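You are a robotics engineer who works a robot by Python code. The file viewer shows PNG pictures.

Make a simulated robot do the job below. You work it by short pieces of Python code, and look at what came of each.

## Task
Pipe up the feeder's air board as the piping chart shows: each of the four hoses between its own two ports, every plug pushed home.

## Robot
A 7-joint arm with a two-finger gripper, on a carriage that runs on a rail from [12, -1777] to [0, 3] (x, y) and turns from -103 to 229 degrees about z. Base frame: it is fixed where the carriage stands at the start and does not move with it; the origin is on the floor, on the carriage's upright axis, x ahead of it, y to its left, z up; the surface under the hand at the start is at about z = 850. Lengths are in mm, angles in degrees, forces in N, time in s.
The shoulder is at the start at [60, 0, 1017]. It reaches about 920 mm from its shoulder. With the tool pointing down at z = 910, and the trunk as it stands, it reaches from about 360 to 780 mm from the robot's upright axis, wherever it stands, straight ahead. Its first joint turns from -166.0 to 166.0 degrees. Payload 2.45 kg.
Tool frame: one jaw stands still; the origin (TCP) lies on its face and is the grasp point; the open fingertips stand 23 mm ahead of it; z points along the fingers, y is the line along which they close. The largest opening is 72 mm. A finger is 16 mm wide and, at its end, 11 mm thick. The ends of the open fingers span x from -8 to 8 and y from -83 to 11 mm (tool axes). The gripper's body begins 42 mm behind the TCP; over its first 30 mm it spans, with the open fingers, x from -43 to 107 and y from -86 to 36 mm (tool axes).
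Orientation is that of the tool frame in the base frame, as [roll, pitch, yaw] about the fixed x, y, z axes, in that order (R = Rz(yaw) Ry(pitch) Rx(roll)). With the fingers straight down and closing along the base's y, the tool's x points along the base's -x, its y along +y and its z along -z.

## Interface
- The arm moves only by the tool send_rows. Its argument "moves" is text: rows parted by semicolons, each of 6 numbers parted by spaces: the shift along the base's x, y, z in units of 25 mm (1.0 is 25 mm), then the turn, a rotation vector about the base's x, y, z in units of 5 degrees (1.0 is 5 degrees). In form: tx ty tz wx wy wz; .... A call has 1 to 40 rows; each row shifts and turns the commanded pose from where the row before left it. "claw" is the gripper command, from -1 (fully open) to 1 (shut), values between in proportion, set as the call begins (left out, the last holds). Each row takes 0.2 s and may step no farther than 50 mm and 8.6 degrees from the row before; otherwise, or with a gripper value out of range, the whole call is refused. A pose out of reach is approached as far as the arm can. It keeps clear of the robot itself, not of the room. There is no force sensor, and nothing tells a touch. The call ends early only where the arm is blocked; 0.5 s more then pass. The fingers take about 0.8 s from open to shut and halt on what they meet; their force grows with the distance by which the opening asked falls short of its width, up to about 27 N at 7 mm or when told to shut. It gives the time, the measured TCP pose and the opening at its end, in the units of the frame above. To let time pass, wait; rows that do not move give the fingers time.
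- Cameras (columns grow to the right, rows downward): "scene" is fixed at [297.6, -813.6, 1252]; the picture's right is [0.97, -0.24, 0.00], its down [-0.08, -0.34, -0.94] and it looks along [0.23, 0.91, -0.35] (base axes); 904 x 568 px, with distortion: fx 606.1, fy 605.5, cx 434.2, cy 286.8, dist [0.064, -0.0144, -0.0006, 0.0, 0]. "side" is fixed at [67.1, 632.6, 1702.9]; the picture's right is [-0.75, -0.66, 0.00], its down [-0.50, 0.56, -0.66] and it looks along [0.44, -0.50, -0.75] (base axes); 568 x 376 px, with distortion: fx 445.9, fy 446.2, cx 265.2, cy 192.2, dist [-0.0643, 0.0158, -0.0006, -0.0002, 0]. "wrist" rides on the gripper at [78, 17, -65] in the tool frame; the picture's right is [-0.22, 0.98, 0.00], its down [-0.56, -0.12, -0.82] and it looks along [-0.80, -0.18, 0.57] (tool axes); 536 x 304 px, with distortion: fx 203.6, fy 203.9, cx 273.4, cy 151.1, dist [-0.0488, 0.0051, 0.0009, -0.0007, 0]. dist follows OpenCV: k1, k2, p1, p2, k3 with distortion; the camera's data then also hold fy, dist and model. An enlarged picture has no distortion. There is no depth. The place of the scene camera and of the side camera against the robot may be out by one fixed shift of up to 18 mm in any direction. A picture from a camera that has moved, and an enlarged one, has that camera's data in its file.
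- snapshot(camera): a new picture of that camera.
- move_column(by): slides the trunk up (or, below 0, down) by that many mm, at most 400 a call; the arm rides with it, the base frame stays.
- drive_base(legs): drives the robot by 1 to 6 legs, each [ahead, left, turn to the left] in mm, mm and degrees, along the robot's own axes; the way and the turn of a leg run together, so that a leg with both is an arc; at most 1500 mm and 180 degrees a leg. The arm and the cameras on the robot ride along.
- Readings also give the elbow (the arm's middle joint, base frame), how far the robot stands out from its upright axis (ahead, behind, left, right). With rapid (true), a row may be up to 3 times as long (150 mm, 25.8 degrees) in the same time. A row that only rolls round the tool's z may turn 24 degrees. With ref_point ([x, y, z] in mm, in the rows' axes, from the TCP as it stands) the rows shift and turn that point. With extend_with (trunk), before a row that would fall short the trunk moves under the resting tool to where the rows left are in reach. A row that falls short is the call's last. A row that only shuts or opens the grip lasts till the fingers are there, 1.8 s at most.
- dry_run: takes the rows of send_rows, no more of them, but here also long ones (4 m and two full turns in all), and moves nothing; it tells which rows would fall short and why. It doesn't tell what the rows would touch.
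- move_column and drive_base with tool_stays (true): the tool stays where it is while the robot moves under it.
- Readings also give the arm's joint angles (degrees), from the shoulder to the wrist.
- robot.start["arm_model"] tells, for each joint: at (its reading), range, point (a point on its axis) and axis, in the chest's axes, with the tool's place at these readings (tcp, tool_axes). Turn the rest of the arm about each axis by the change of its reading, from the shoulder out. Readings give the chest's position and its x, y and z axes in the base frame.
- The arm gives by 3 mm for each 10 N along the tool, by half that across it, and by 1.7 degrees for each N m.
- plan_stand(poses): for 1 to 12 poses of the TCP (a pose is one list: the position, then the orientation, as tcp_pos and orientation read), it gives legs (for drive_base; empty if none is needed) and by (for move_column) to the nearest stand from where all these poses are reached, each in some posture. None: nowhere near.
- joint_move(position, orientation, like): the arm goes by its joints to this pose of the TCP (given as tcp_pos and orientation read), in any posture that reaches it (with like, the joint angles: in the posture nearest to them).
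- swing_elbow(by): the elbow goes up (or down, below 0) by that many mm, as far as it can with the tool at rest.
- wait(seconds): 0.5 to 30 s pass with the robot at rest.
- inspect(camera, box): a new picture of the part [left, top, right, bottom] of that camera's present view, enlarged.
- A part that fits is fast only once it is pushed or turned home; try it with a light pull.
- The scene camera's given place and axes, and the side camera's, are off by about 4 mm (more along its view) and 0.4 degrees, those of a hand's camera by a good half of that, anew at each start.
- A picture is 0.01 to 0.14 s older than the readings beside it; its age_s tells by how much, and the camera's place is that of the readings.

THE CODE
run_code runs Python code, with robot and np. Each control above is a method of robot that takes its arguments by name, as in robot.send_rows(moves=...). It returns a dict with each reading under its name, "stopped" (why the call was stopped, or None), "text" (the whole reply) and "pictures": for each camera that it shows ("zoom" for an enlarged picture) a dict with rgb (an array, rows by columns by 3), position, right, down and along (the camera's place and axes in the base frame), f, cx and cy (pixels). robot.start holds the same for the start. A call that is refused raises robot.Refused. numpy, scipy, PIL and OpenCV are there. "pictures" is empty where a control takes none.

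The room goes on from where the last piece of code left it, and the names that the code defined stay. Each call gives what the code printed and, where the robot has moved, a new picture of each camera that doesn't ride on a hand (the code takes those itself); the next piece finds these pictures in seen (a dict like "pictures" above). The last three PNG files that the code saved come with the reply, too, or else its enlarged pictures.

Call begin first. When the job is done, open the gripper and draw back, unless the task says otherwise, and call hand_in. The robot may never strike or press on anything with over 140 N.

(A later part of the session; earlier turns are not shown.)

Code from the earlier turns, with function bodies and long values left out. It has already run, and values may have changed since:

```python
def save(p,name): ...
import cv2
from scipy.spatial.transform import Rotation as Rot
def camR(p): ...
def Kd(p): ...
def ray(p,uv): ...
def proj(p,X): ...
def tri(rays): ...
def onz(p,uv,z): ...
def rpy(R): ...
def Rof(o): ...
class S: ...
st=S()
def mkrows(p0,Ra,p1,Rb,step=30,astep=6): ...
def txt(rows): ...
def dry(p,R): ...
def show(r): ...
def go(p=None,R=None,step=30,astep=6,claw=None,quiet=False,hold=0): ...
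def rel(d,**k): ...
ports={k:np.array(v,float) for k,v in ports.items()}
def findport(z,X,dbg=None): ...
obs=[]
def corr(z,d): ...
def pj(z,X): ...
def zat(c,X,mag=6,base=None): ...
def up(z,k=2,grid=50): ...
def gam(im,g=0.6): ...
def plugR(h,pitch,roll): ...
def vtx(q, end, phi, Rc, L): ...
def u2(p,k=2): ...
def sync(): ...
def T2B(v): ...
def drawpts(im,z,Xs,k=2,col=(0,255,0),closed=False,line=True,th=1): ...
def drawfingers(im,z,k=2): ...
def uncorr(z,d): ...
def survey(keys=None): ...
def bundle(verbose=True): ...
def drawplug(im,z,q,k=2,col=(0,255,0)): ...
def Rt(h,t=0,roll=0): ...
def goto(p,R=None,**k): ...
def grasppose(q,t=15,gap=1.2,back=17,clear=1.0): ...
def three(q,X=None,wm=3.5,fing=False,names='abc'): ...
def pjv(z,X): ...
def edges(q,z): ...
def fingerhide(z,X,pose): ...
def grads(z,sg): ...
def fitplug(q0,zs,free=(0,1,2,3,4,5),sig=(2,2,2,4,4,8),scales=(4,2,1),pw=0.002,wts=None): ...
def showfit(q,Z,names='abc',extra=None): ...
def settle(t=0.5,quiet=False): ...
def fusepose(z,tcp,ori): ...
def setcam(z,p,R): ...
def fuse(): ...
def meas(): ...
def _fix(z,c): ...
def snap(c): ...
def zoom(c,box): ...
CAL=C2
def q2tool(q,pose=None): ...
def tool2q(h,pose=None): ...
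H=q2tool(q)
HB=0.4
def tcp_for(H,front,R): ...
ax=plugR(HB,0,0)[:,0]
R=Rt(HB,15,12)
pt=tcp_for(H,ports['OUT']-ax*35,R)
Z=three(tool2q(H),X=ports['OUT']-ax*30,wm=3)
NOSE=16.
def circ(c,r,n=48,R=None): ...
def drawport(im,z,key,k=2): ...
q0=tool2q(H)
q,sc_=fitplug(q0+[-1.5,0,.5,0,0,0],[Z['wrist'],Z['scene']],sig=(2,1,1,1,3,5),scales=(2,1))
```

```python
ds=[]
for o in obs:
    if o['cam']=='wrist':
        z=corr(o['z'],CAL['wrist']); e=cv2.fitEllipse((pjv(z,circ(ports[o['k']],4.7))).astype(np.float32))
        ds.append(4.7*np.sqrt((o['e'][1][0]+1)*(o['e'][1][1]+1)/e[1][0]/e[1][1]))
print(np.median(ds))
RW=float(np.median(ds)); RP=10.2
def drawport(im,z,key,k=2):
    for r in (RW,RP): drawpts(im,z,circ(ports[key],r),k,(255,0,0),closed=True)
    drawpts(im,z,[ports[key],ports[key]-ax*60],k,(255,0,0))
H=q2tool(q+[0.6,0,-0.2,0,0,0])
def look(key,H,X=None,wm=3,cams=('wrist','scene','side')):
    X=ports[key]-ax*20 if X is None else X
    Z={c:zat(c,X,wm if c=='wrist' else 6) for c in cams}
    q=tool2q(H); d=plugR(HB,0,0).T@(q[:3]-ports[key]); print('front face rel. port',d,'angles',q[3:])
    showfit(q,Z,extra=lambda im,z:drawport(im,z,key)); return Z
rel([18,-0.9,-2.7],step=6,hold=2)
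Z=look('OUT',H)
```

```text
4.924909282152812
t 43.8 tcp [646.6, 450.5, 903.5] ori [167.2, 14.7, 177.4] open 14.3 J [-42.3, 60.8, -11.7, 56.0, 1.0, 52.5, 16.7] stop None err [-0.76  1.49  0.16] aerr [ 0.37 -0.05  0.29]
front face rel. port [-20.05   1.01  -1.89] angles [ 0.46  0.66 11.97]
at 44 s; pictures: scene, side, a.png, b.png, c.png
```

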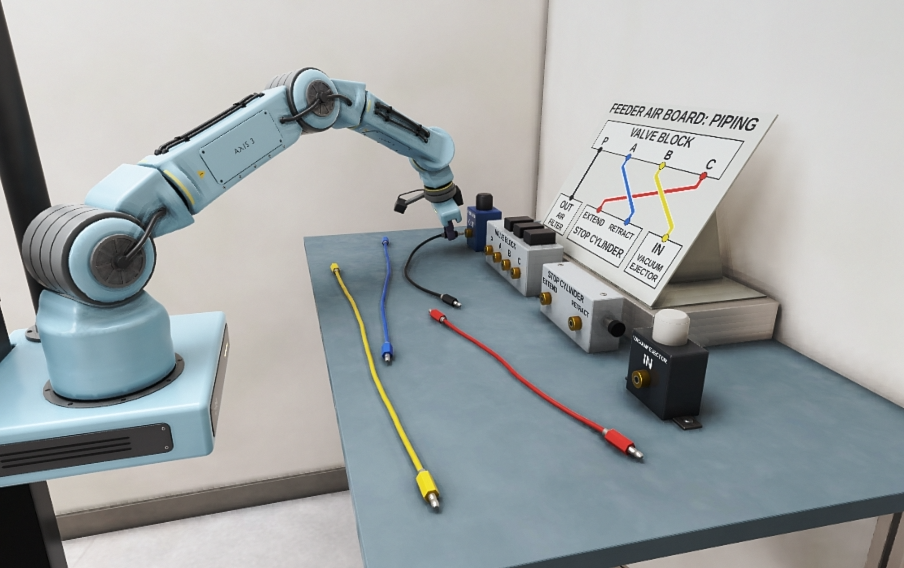

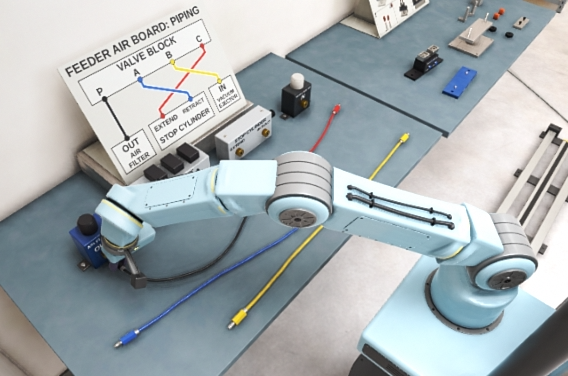

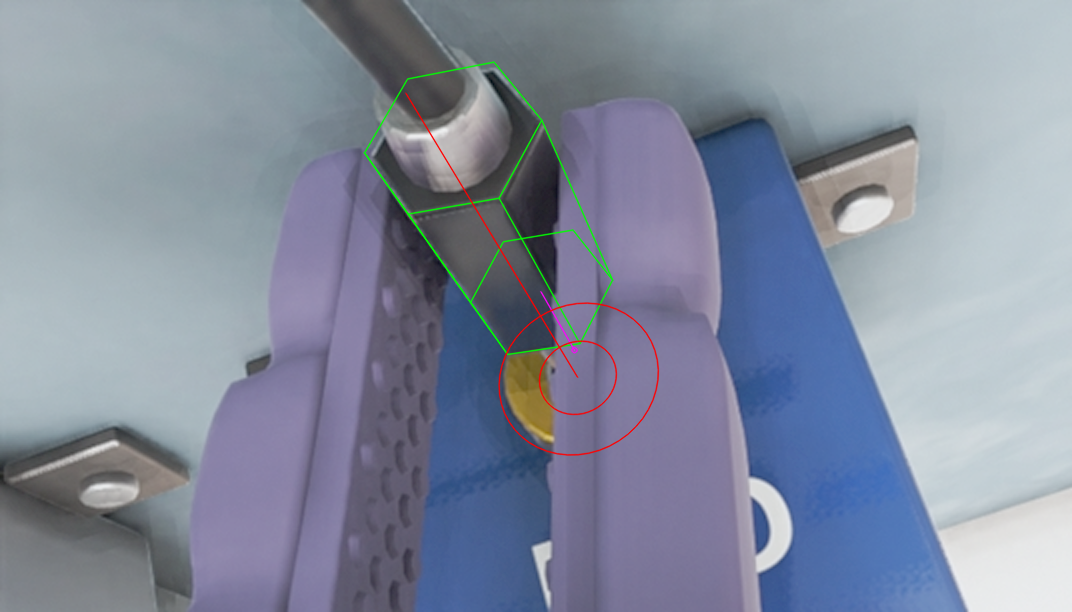

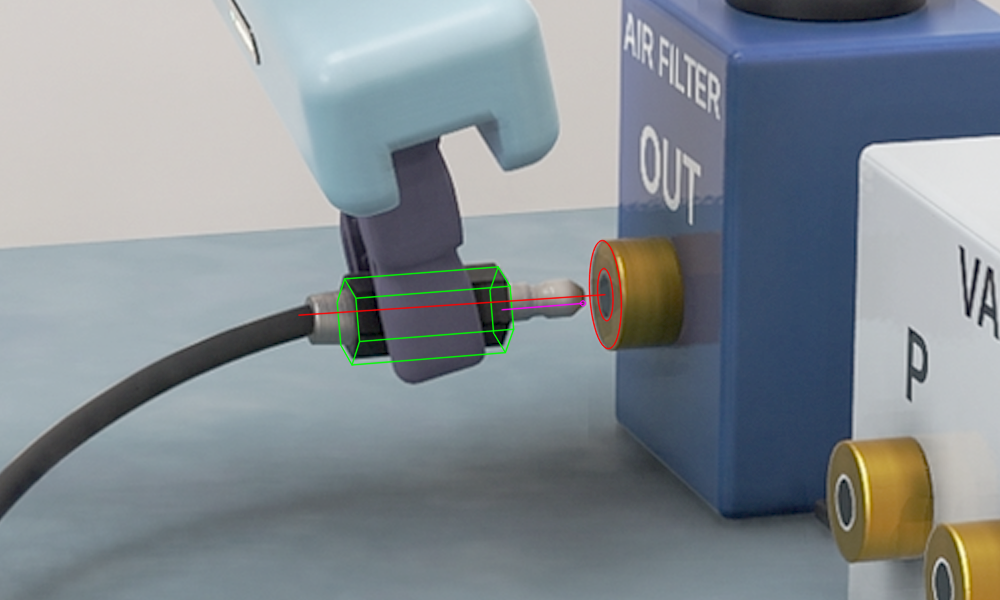

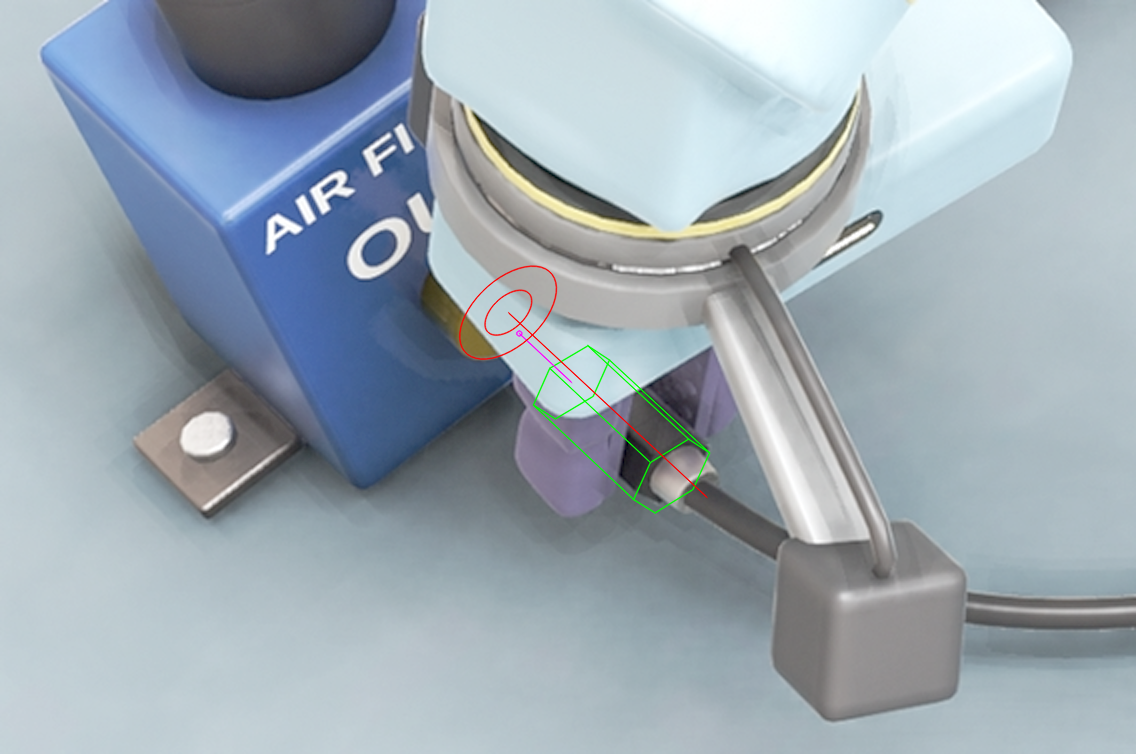

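```python
rel([0,-0.3,0],quiet=True)
rel(ax*12,step=2,hold=2)
Z=look('OUT',H,cams=('wrist','scene'))
```

```text
t 45.8 tcp [656.9, 449.5, 904.3] ori [167.4, 14.5, 177.4] open 14.3 J [-41.4, 62.5, -11.7, 52.2, 0.2, 55.2, 15.7] stop None err [-2.45  0.71  0.96] aerr [0.19 0.16 0.24]
front face rel. port [-9.4  -0.   -1.22] angles [ 0.44  0.53 11.87]
at 46 s; pictures: scene, side, a.png, b.png
```

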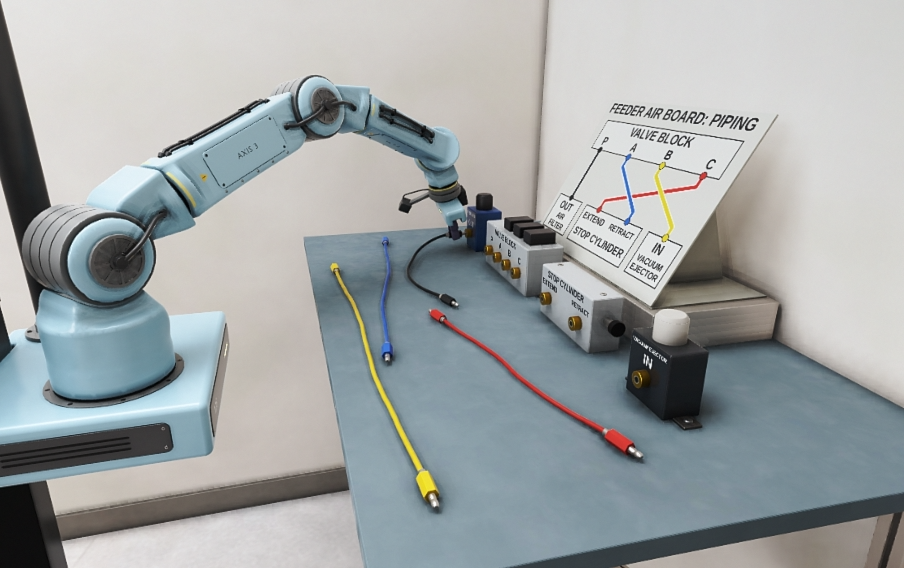

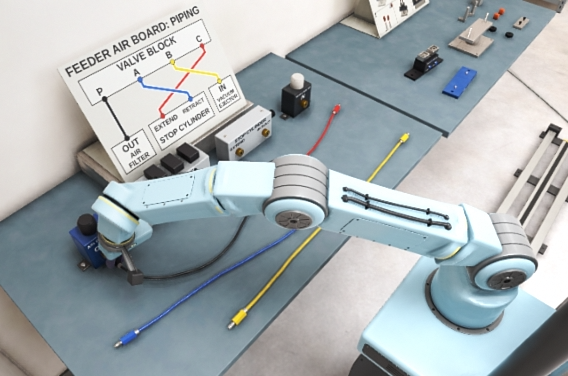

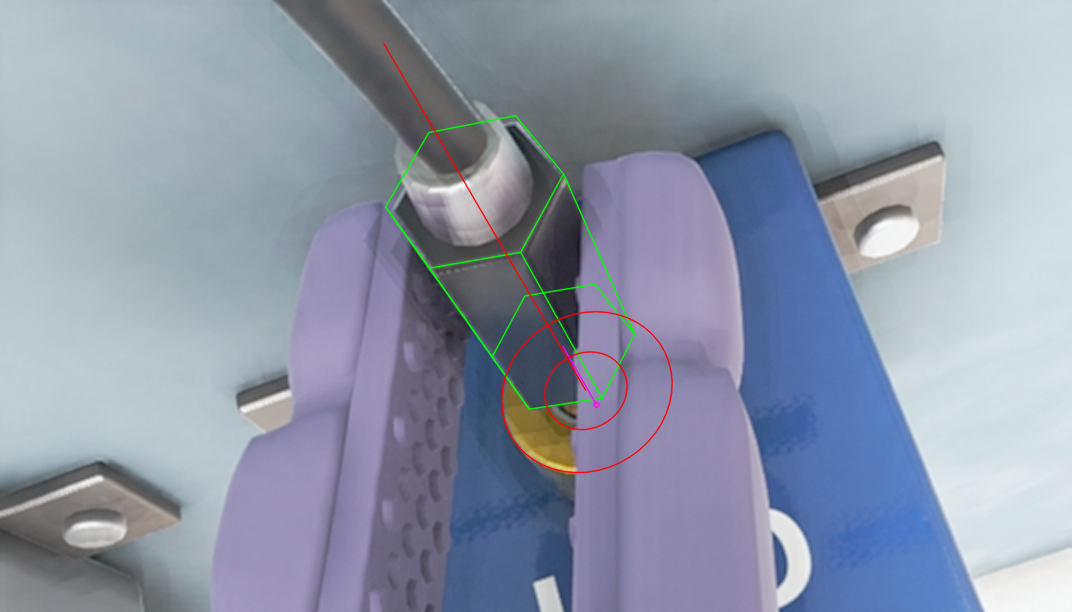

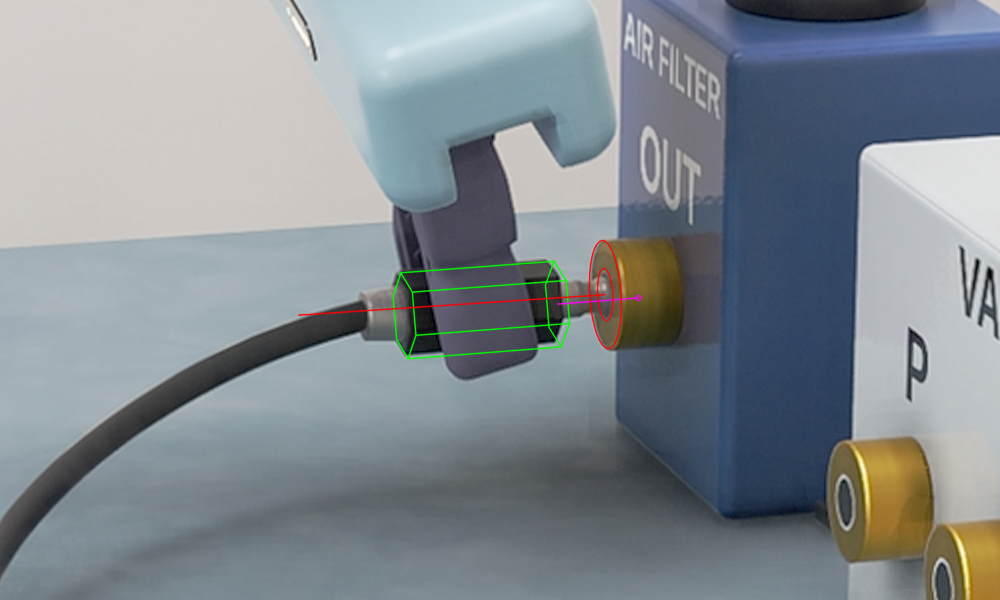

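```python
def sc_crop(key,H=None,lab=''):
    z=zat('scene',ports[key]-ax*12,6); u=pj(z,ports[key]-ax*15); k=3
    hw=int(45*z['f']/np.linalg.norm(ports[key]-z['position'])); hh=hw*2//5
    im=gam(z['rgb'][int(u[1])-hh:int(u[1])+hh,int(u[0])-hw:int(u[0])+hw]); im=cv2.resize(im,(900,360),interpolation=cv2.INTER_CUBIC)
    cv2.putText(im,lab,(5,25),0,0.8,(255,255,0),2); return im
def gap(key,H):
    q=tool2q(H); return plugR(HB,0,0).T@(q[:3]-ports[key])
ims=[]
for d in (4,4,3):
    rel(ax*d,step=2,hold=2); g=gap('OUT',H); print(g); ims.append(sc_crop('OUT',lab=str(g)))
save(np.vstack(ims),'c.png')
z=zat('wrist',ports['OUT']-ax*20,3); im=gam(up(z)); drawplug(im,z,tool2q(H)); save(im,'a.png')
```

```text
t 46.7 tcp [660.3, 449.5, 904.6] ori [167.3, 14.5, 177.2] open 14.3 J [-41.1, 63.2, -11.7, 50.6, 0.0, 56.2, 15.4] stop None err [-3.05  0.68  1.26] aerr [0.29 0.15 0.06]
[-5.84  0.07 -1.33]
t 47.6 tcp [662.7, 450.2, 906.0] ori [167.4, 14.2, 177.1] open 14.3 J [-40.9, 63.8, -11.8, 49.3, -0.3, 57.5, 15.2] stop None err [-4.65  1.35  2.66] aerr [ 0.21  0.46 -0.06]
[-3.76  0.1  -0.26]
t 48.5 tcp [666.6, 450.9, 904.3] ori [167.4, 14.1, 177.1] open 14.3 J [-40.7, 64.3, -11.8, 48.0, -0.5, 58.4, 15.0] stop None err [-3.75  2.03  0.96] aerr [ 0.21  0.55 -0.06]
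[ 0.09  0.58 -1.03]
at 49 s; pictures: scene, side, c.png, a.png
```

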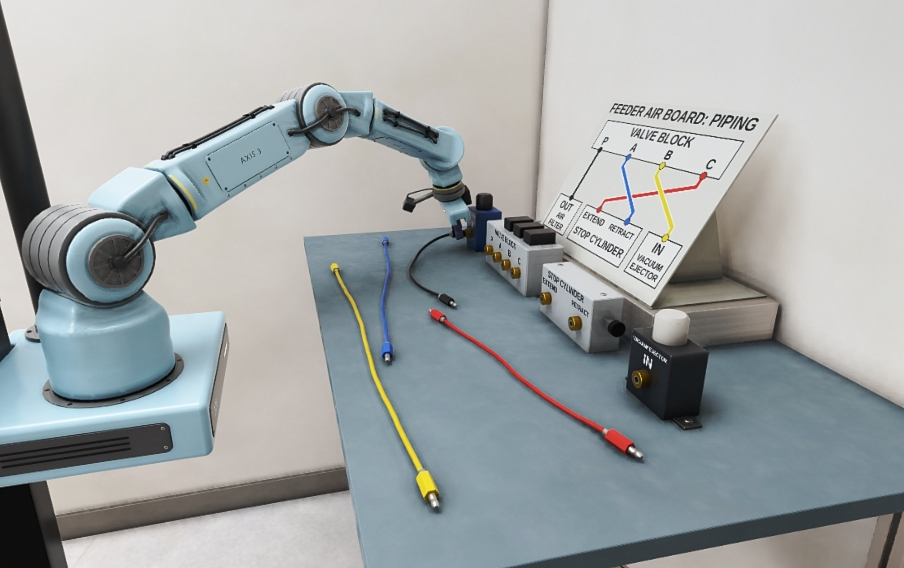

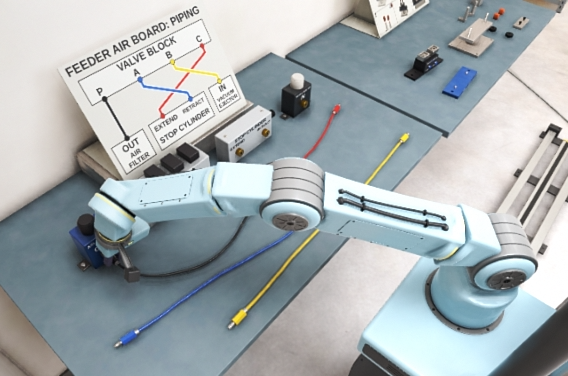

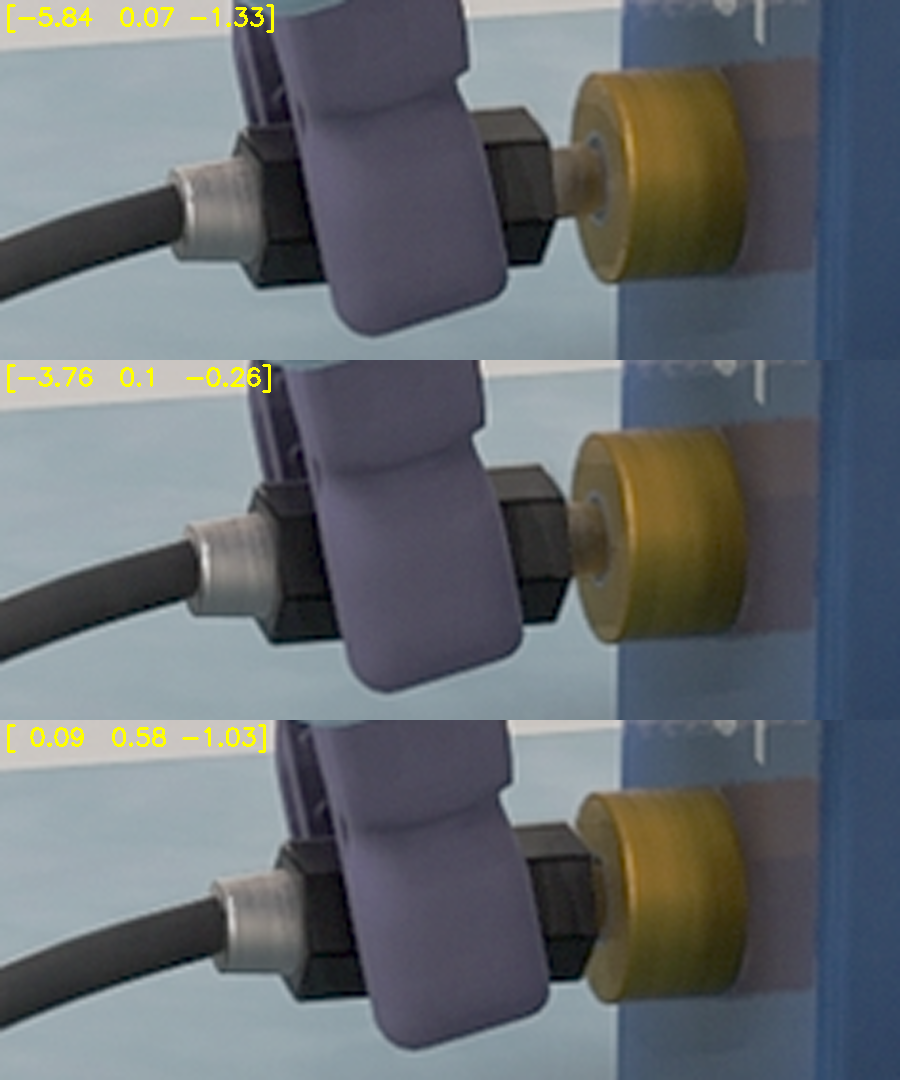

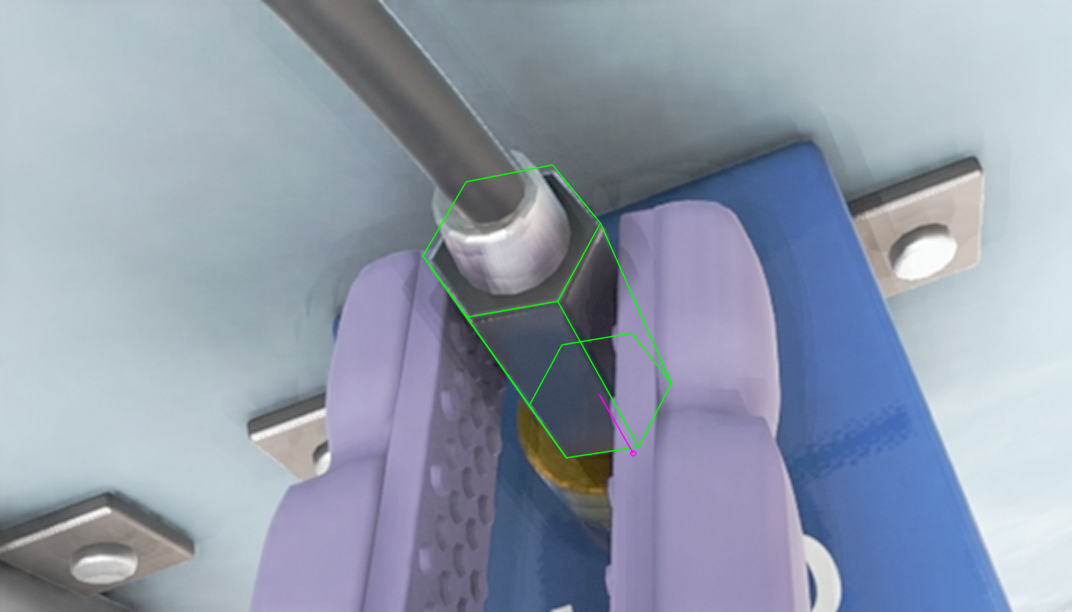

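```python
ims=[]
for d in (2,2,1.5):
    rel(ax*d,step=2,hold=2); g=gap('OUT',H); print(g); ims.append(sc_crop('OUT',lab=str(g)))
save(np.vstack(ims),'c.png')
z=zat('wrist',ports['OUT']-ax*20,3); im=gam(up(z)); drawplug(im,z,tool2q(H)); save(im,'a.png')
```

```text
t 49.4 tcp [667.2, 451.2, 905.2] ori [167.5, 14.1, 177.2] open 14.3 J [-40.5, 64.8, -11.9, 47.1, -0.7, 59.0, 14.9] stop None err [-5.15  2.32  1.86] aerr [0.11 0.56 0.01]
[ 1.58  0.6  -0.57]
t 50.3 tcp [667.3, 451.3, 905.3] ori [167.4, 13.9, 177.1] open 14.3 J [-40.4, 65.0, -11.9, 46.5, -0.8, 59.7, 14.7] stop None err [-7.05  2.41  1.96] aerr [ 0.22  0.75 -0.06]
[ 0.43  0.71 -0.87]
t 51.0 tcp [667.5, 451.3, 905.3] ori [167.6, 13.7, 177.2] open 14.3 J [-40.4, 65.3, -11.9, 45.9, -1.0, 60.4, 14.6] stop None err [-8.35  2.4   1.96] aerr [ 0.04  0.96 -0.01]
[ 1.32  0.73 -0.62]
at 51 s; pictures: scene, side, c.png, a.png
```

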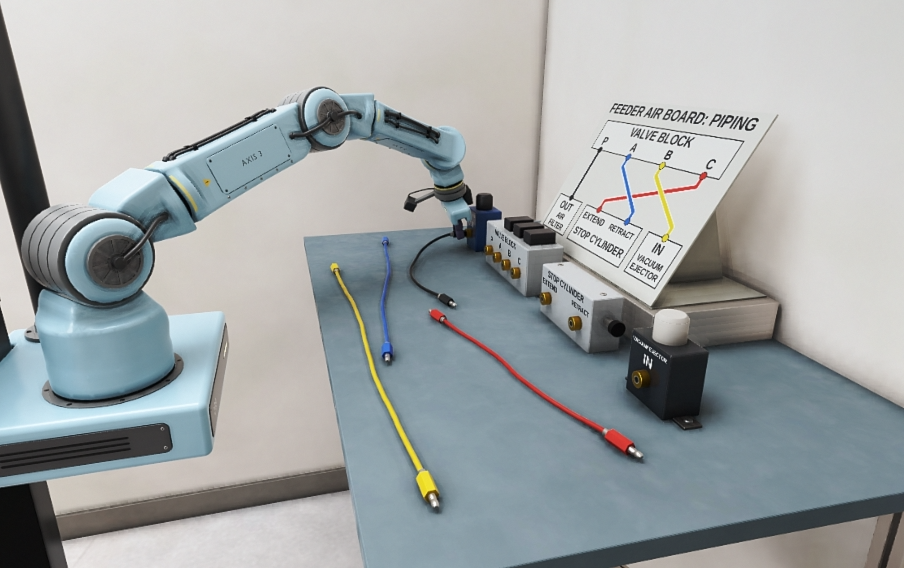

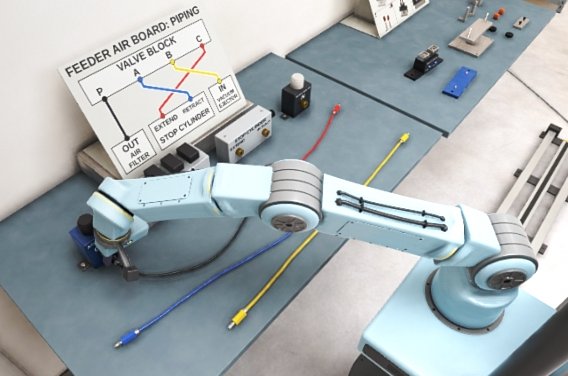

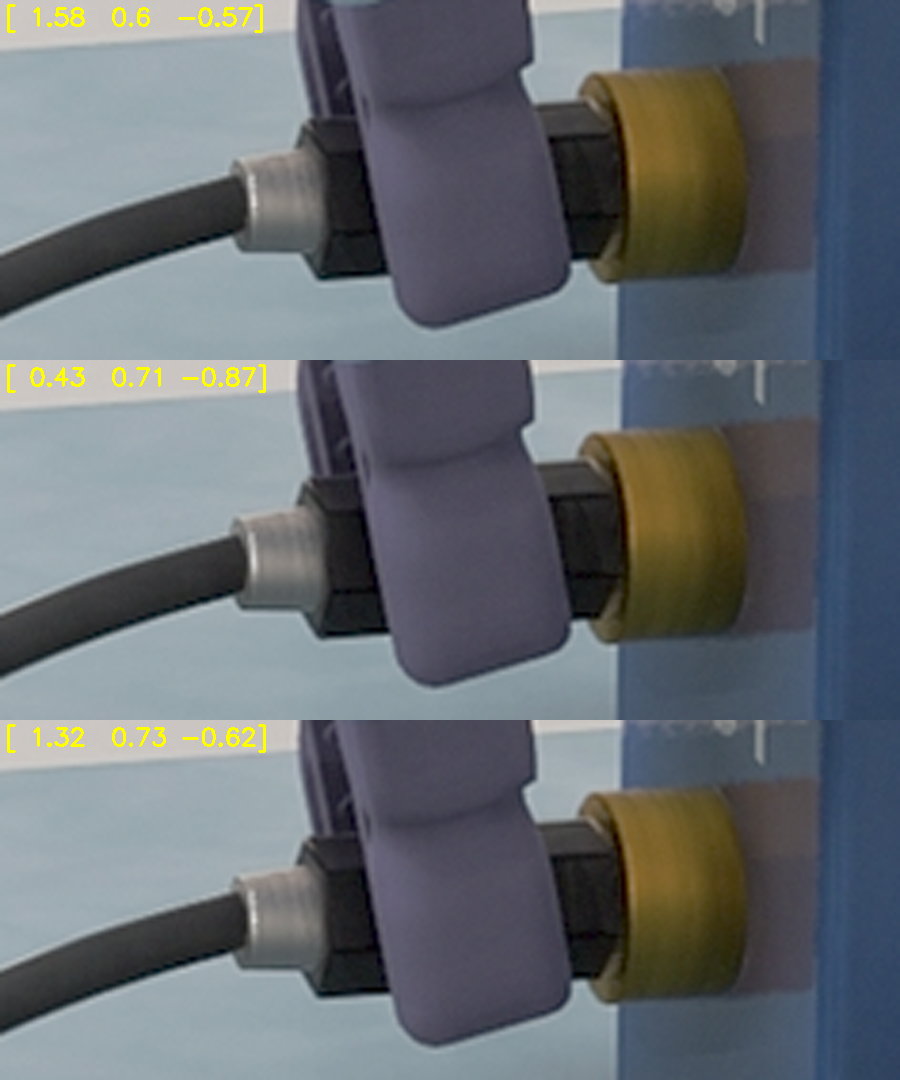

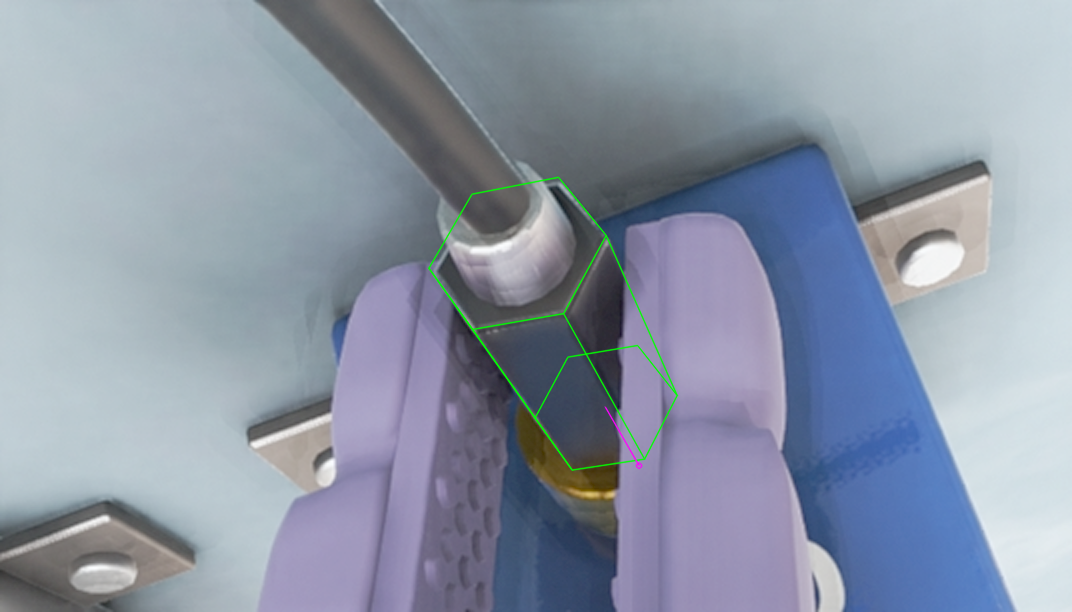

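```python
ims=[]
for d in (-6.5,-2.5):
    rel(ax*d,step=2,hold=2); g=gap('OUT',H); print(g); ims.append(sc_crop('OUT',lab=str(g)))
rel(ax*3.5,step=2,hold=1); ims.append(sc_crop('OUT',lab='back'))
save(np.vstack(ims),'c.png')
```

```text
t 52.3 tcp [667.2, 451.1, 905.0] ori [167.3, 14.4, 177.3] open 14.3 J [-40.6, 64.4, -11.8, 47.9, -0.5, 58.0, 14.9] stop None err [-2.15  2.24  1.66] aerr [0.29 0.25 0.16]
[ 1.07  0.58 -1.12]
t 53.2 tcp [667.0, 450.9, 904.8] ori [167.1, 14.7, 177.3] open 14.3 J [-40.6, 64.0, -11.7, 48.7, -0.3, 57.0, 15.0] stop None err [0.15 2.06 1.46] aerr [ 0.47 -0.06  0.21]
[ 1.08  0.66 -0.78]
t 53.9 tcp [667.1, 451.1, 904.9] ori [167.2, 14.5, 177.3] open 14.3 J [-40.6, 64.4, -11.8, 47.9, -0.5, 58.0, 14.9] stop None err [-3.25  2.23  1.56] aerr [0.38 0.15 0.19]
at 54 s; pictures: scene, side, c.png
```

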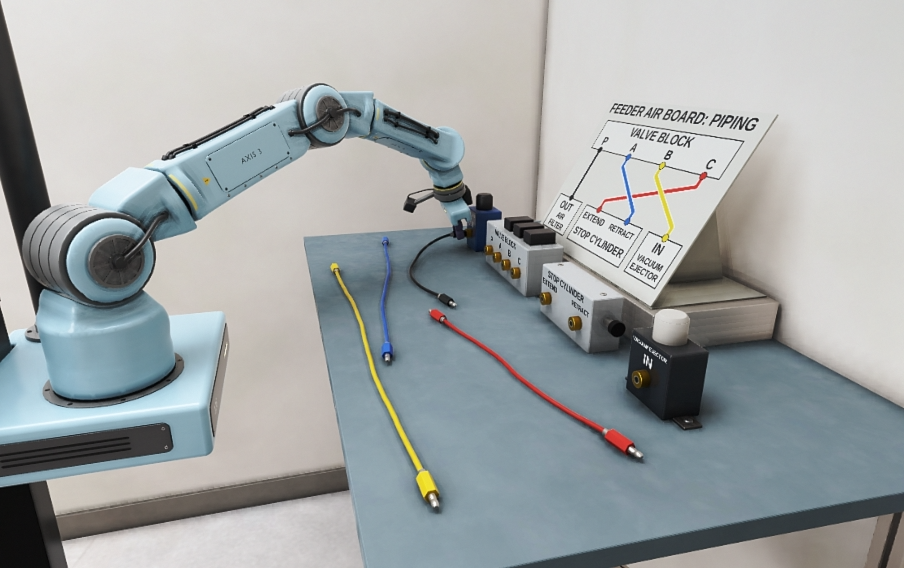

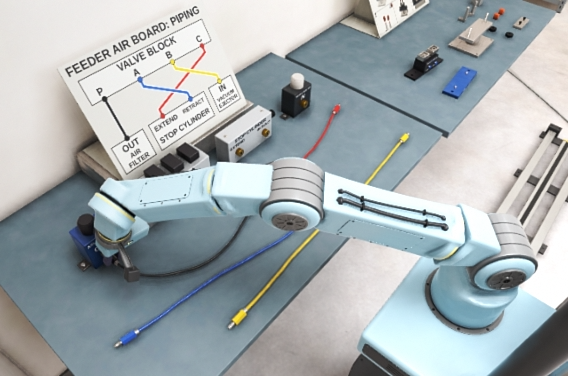

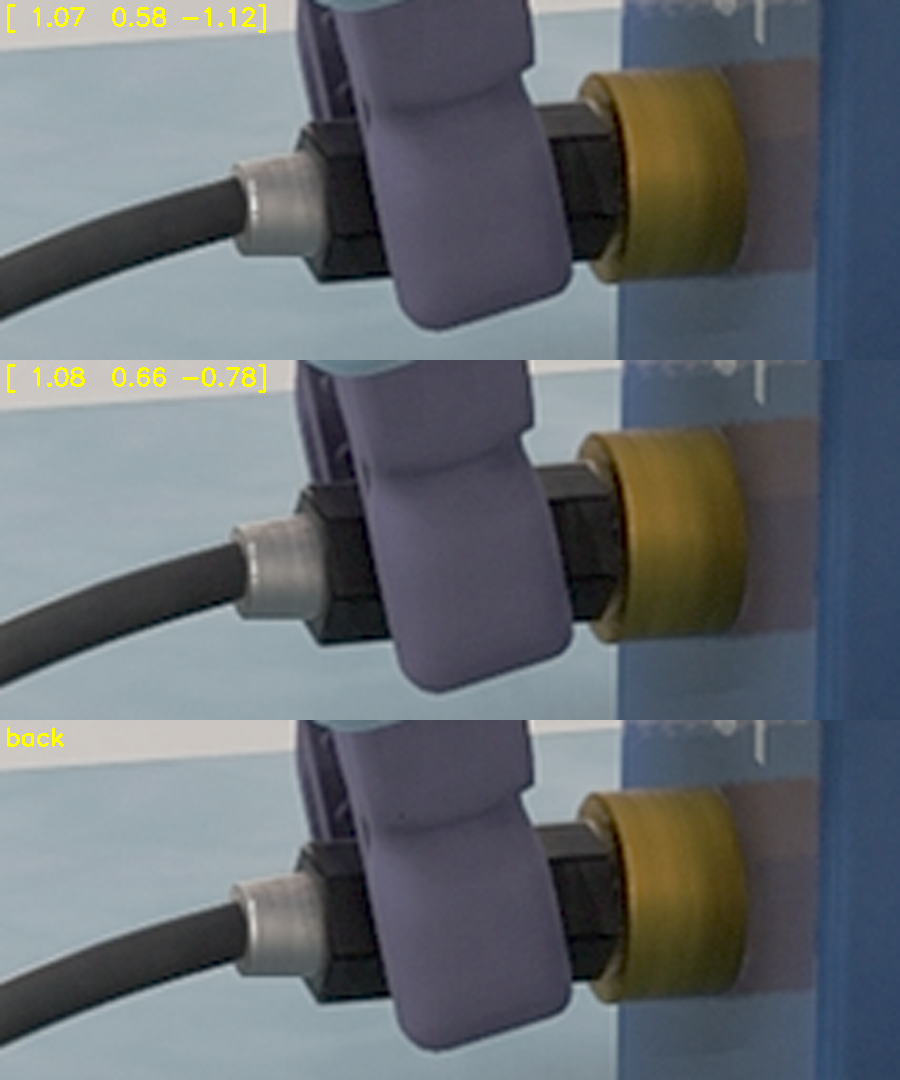

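```python
def release():
    go(claw=0.25,hold=3,quiet=True)
    rel(st.R[:,1]*3.5,step=4,quiet=True)
    rel(-st.R[:,2]*25,step=10,quiet=True)
    rel([-25,0,30],step=20)
release()
go([590,330,980],Rt(0,15),claw=0)
save(sc_crop('OUT',lab='released'),'c.png')
X=onz(snap('scene'),(447,300),856.8); print(X)
z=zat('scene',X,6); save(gam(z['rgb']),'a.png')
z2=zat('side',X,5); save(gam(z2['rgb']),'b.png')
```

```text
t 57.5 tcp [638.0, 448.2, 959.5] ori [167.3, 14.5, 177.3] open 26.5 J [-42.9, 56.2, -12.4, 56.1, -1.3, 58.1, 15.8] stop None err [-0.9   0.98  1.81] aerr [0.29 0.15 0.16]
t 58.9 tcp [588.9, 329.9, 980.9] ori [179.7, 14.9, 179.9] open 35.5 J [-46.5, 41.7, -20.3, 82.9, -5.6, 51.8, 13.8] stop None err [-1.1 -0.1  0.9] aerr [ 0.29  0.1  -0.02]
[557.68 128.02 856.8 ]
at 59 s; pictures: scene, side, c.png, a.png, b.png
```

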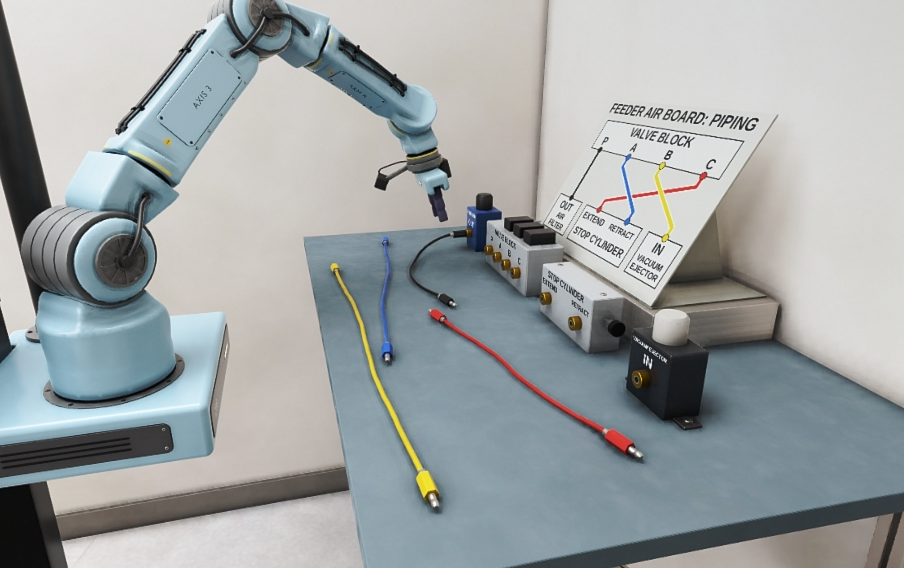

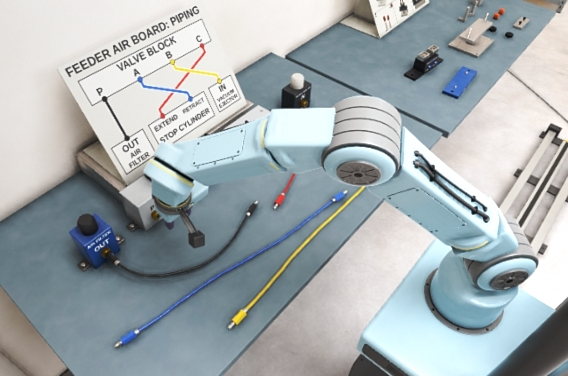

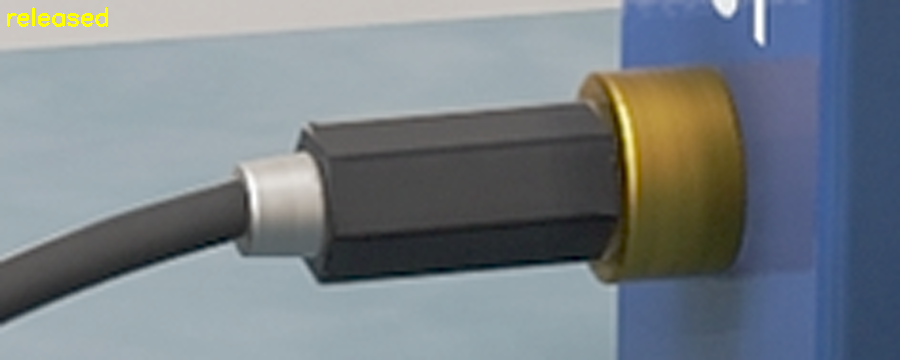

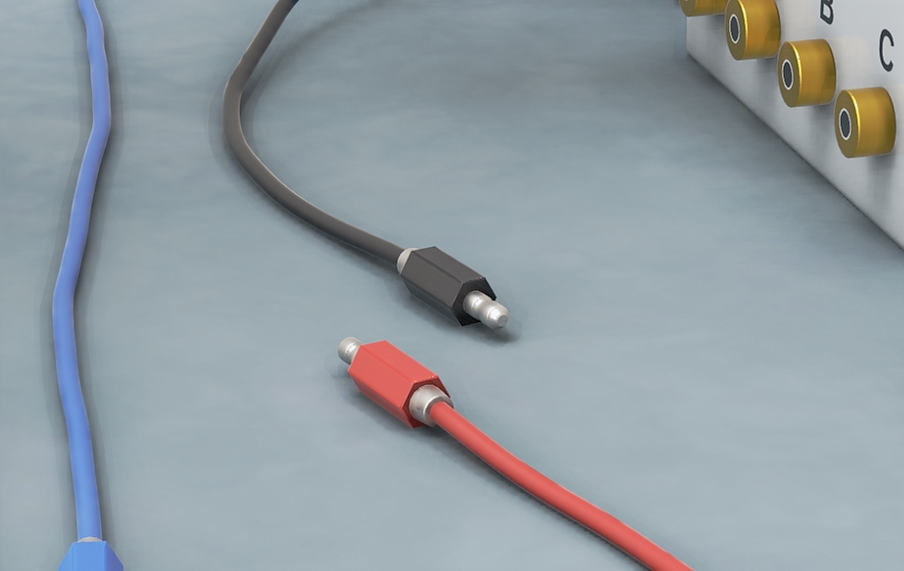

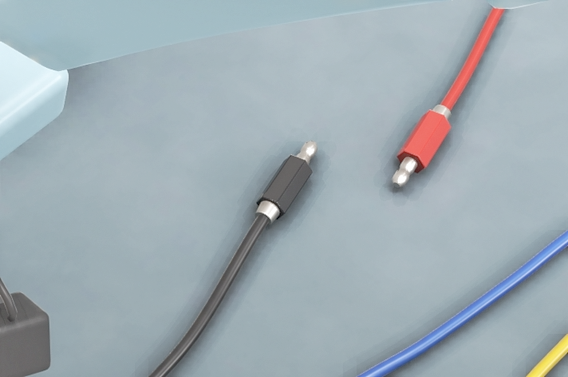

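```python
ZP=856.7
def initq(z,tip,rear):
    a=onz(z,tip,ZP); b=onz(z,rear,ZP); d=(a-b)/np.linalg.norm(a-b); print('len',np.linalg.norm(a-b))
    return np.r_[a-d*NOSE,np.degrees(np.arctan2(d[1],d[0])),0,0]
q0=initq(z2,(313,144),(265,215)); print(q0)
q,sc_=fitplug(q0,[z,z2],free=(0,1,2,3,5),sig=(3,3,1,4,4,15)); print(q,sc_)
qg=q.copy(); qg[2]=ZP
pg,Rg=grasppose(qg,clear=0.8); print(pg)
go(pg+[0,0,90],Rg,astep=7)
go(pg+[0,0,28]+Rg[:,1]*5,Rg,step=20,hold=2)
Z=three(q)
q,sc_=fitplug(q,[Z['wrist'],z,z2],free=(0,1,2,3,5),sig=(2,2,1,3,4,10)); print(q,sc_)
showfit(q,{'wrist':Z['wrist'],'scene':z,'side':z2})
```

```text
len 50.14561022431153
[561.33 114.4  856.7  -74.99   0.     0.  ]
[560.96 114.96 856.03 -75.43   0.    -4.37] 0.24349008313101667
[564.45 138.44 874.79]
t 61.6 tcp [563.1, 138.9, 966.4] ori [179.9, 15.0, 104.7] open 35.5 J [-50.4, 42.1, -45.7, 98.2, 2.2, 58.9, 61.3] stop None err [-1.35  0.46  1.61] aerr [ 0.02 -0.09  0.16]
t 62.9 tcp [569.0, 140.4, 903.7] ori [179.8, 15.0, 104.6] open 35.5 J [-47.9, 47.7, -42.0, 99.4, 8.2, 51.1, 62.6] stop None err [-0.29  0.7   0.91] aerr [ 0.05 -0.19  0.08]
[561.04 115.21 856.04 -75.07   0.     0.05] 0.23783956816591229
at 63 s; pictures: scene, side, a.png, b.png, c.png
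```

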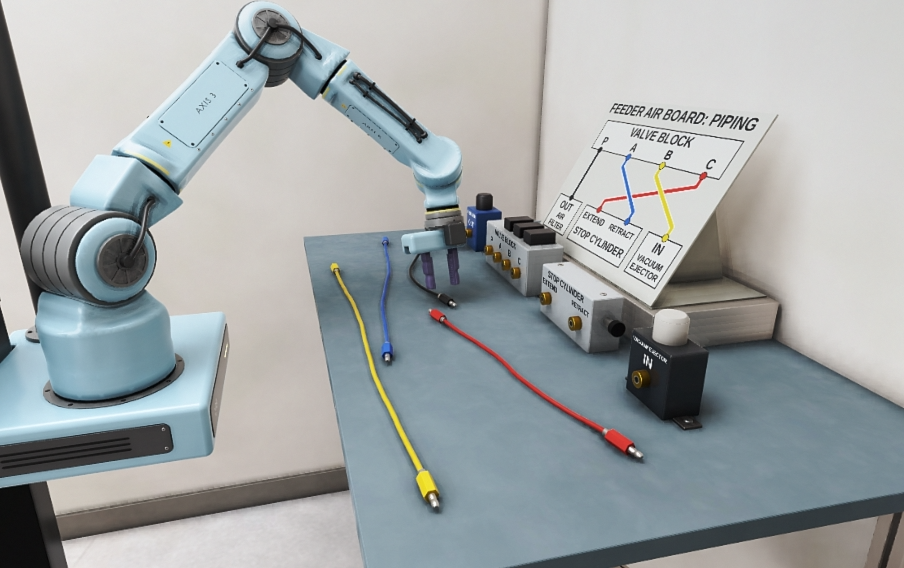

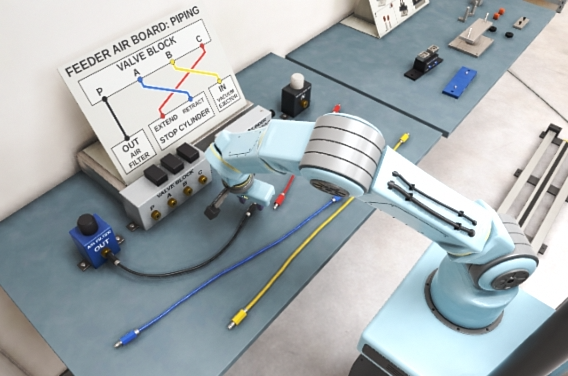

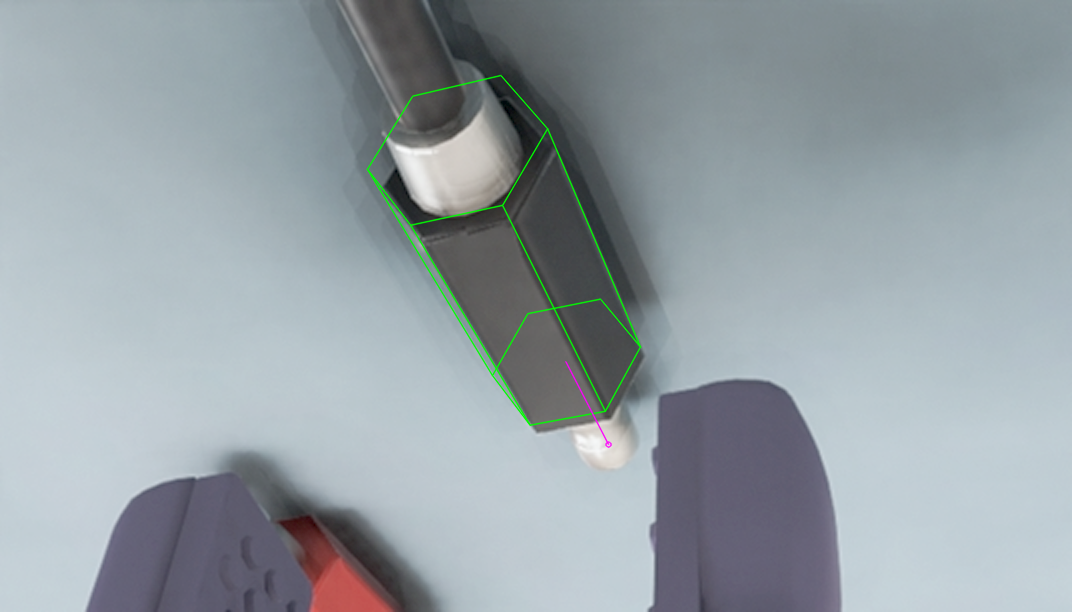

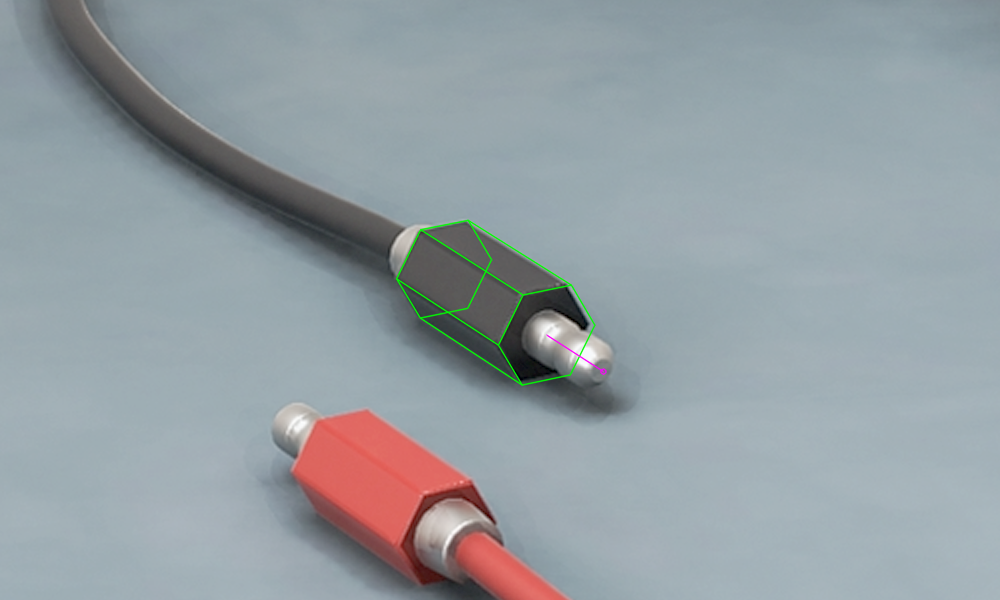

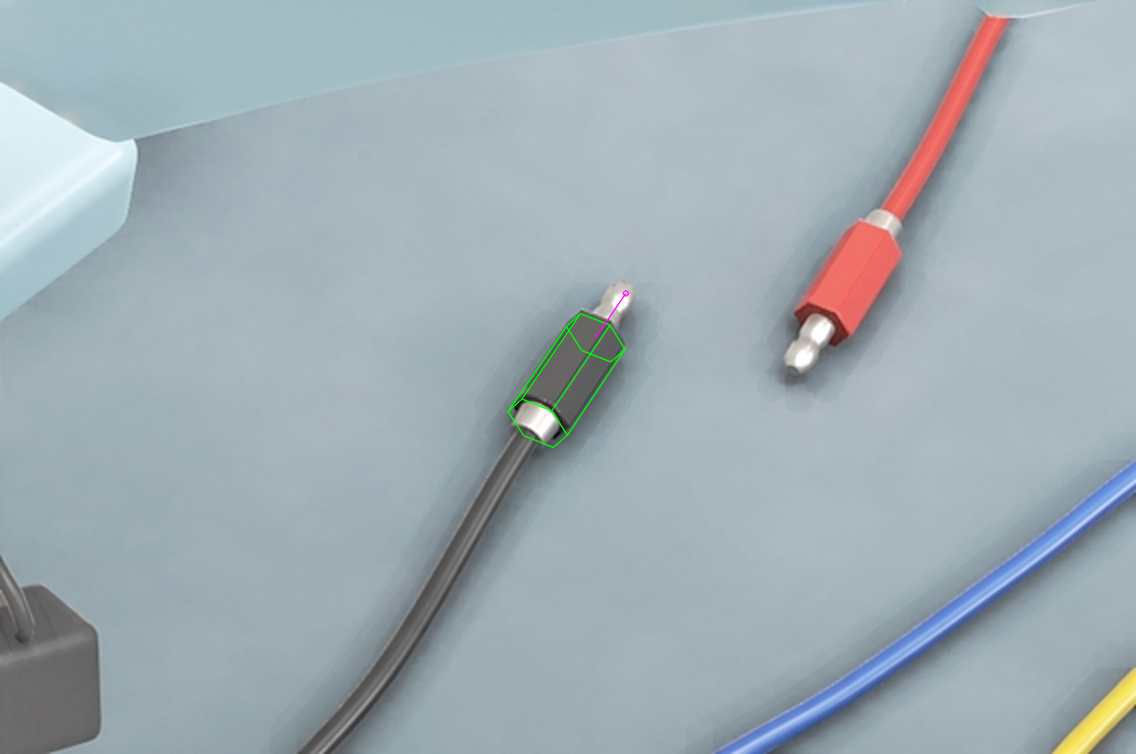

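```python
st.p=st.p+np.array([-1,0.6,1.2])
def grab(q,back=17,t=15,gap=1.3,dz=0):
    qg=np.array(q,float); qg[2]=ZP+dz
    pg,Rg=grasppose(qg,t=t,clear=0.7,back=back,gap=gap)
    go(pg+[0,0,14]+Rg[:,1]*1.5,Rg,step=12,quiet=True)
    go(pg+Rg[:,1]*1.5,Rg,step=5,quiet=True)
    go(pg,Rg,hold=1)
    go(claw=0.45,hold=2,quiet=True); go(claw=1,hold=3)
    p,R=meas(); a=plugR(q[3],0,0)
    qq=qg.copy(); qq[:3]+=a[:,1]*(-st.last['opening']/2-0.4-(R.T@(qg[:3]-p))[1]); return qq
q[:3]+=plugR(*q[3:6])[:,0]*1.0
qq=grab(q); H=q2tool(qq); print(H[0])
Z=three(qq)
```

```text
t 65.1 tcp [564.8, 138.8, 874.3] ori [179.9, 14.9, 105.0] open 35.5 J [-47.0, 49.9, -40.1, 100.9, 11.1, 46.5, 62.8] stop None err [ 0.06  1.05 -0.39] aerr [ 0.12 -0.07  0.1 ]
t 67.5 tcp [564.4, 138.3, 874.4] ori [179.9, 14.9, 105.0] open 14.7 J [-46.9, 49.9, -40.1, 101.0, 11.1, 46.4, 62.8] stop None err [-0.34  0.55 -0.29] aerr [ 0.12 -0.07  0.1 ]
[-16.55  -7.75  23.35]
at 68 s; pictures: scene, side, a.png, b.png, c.png
```

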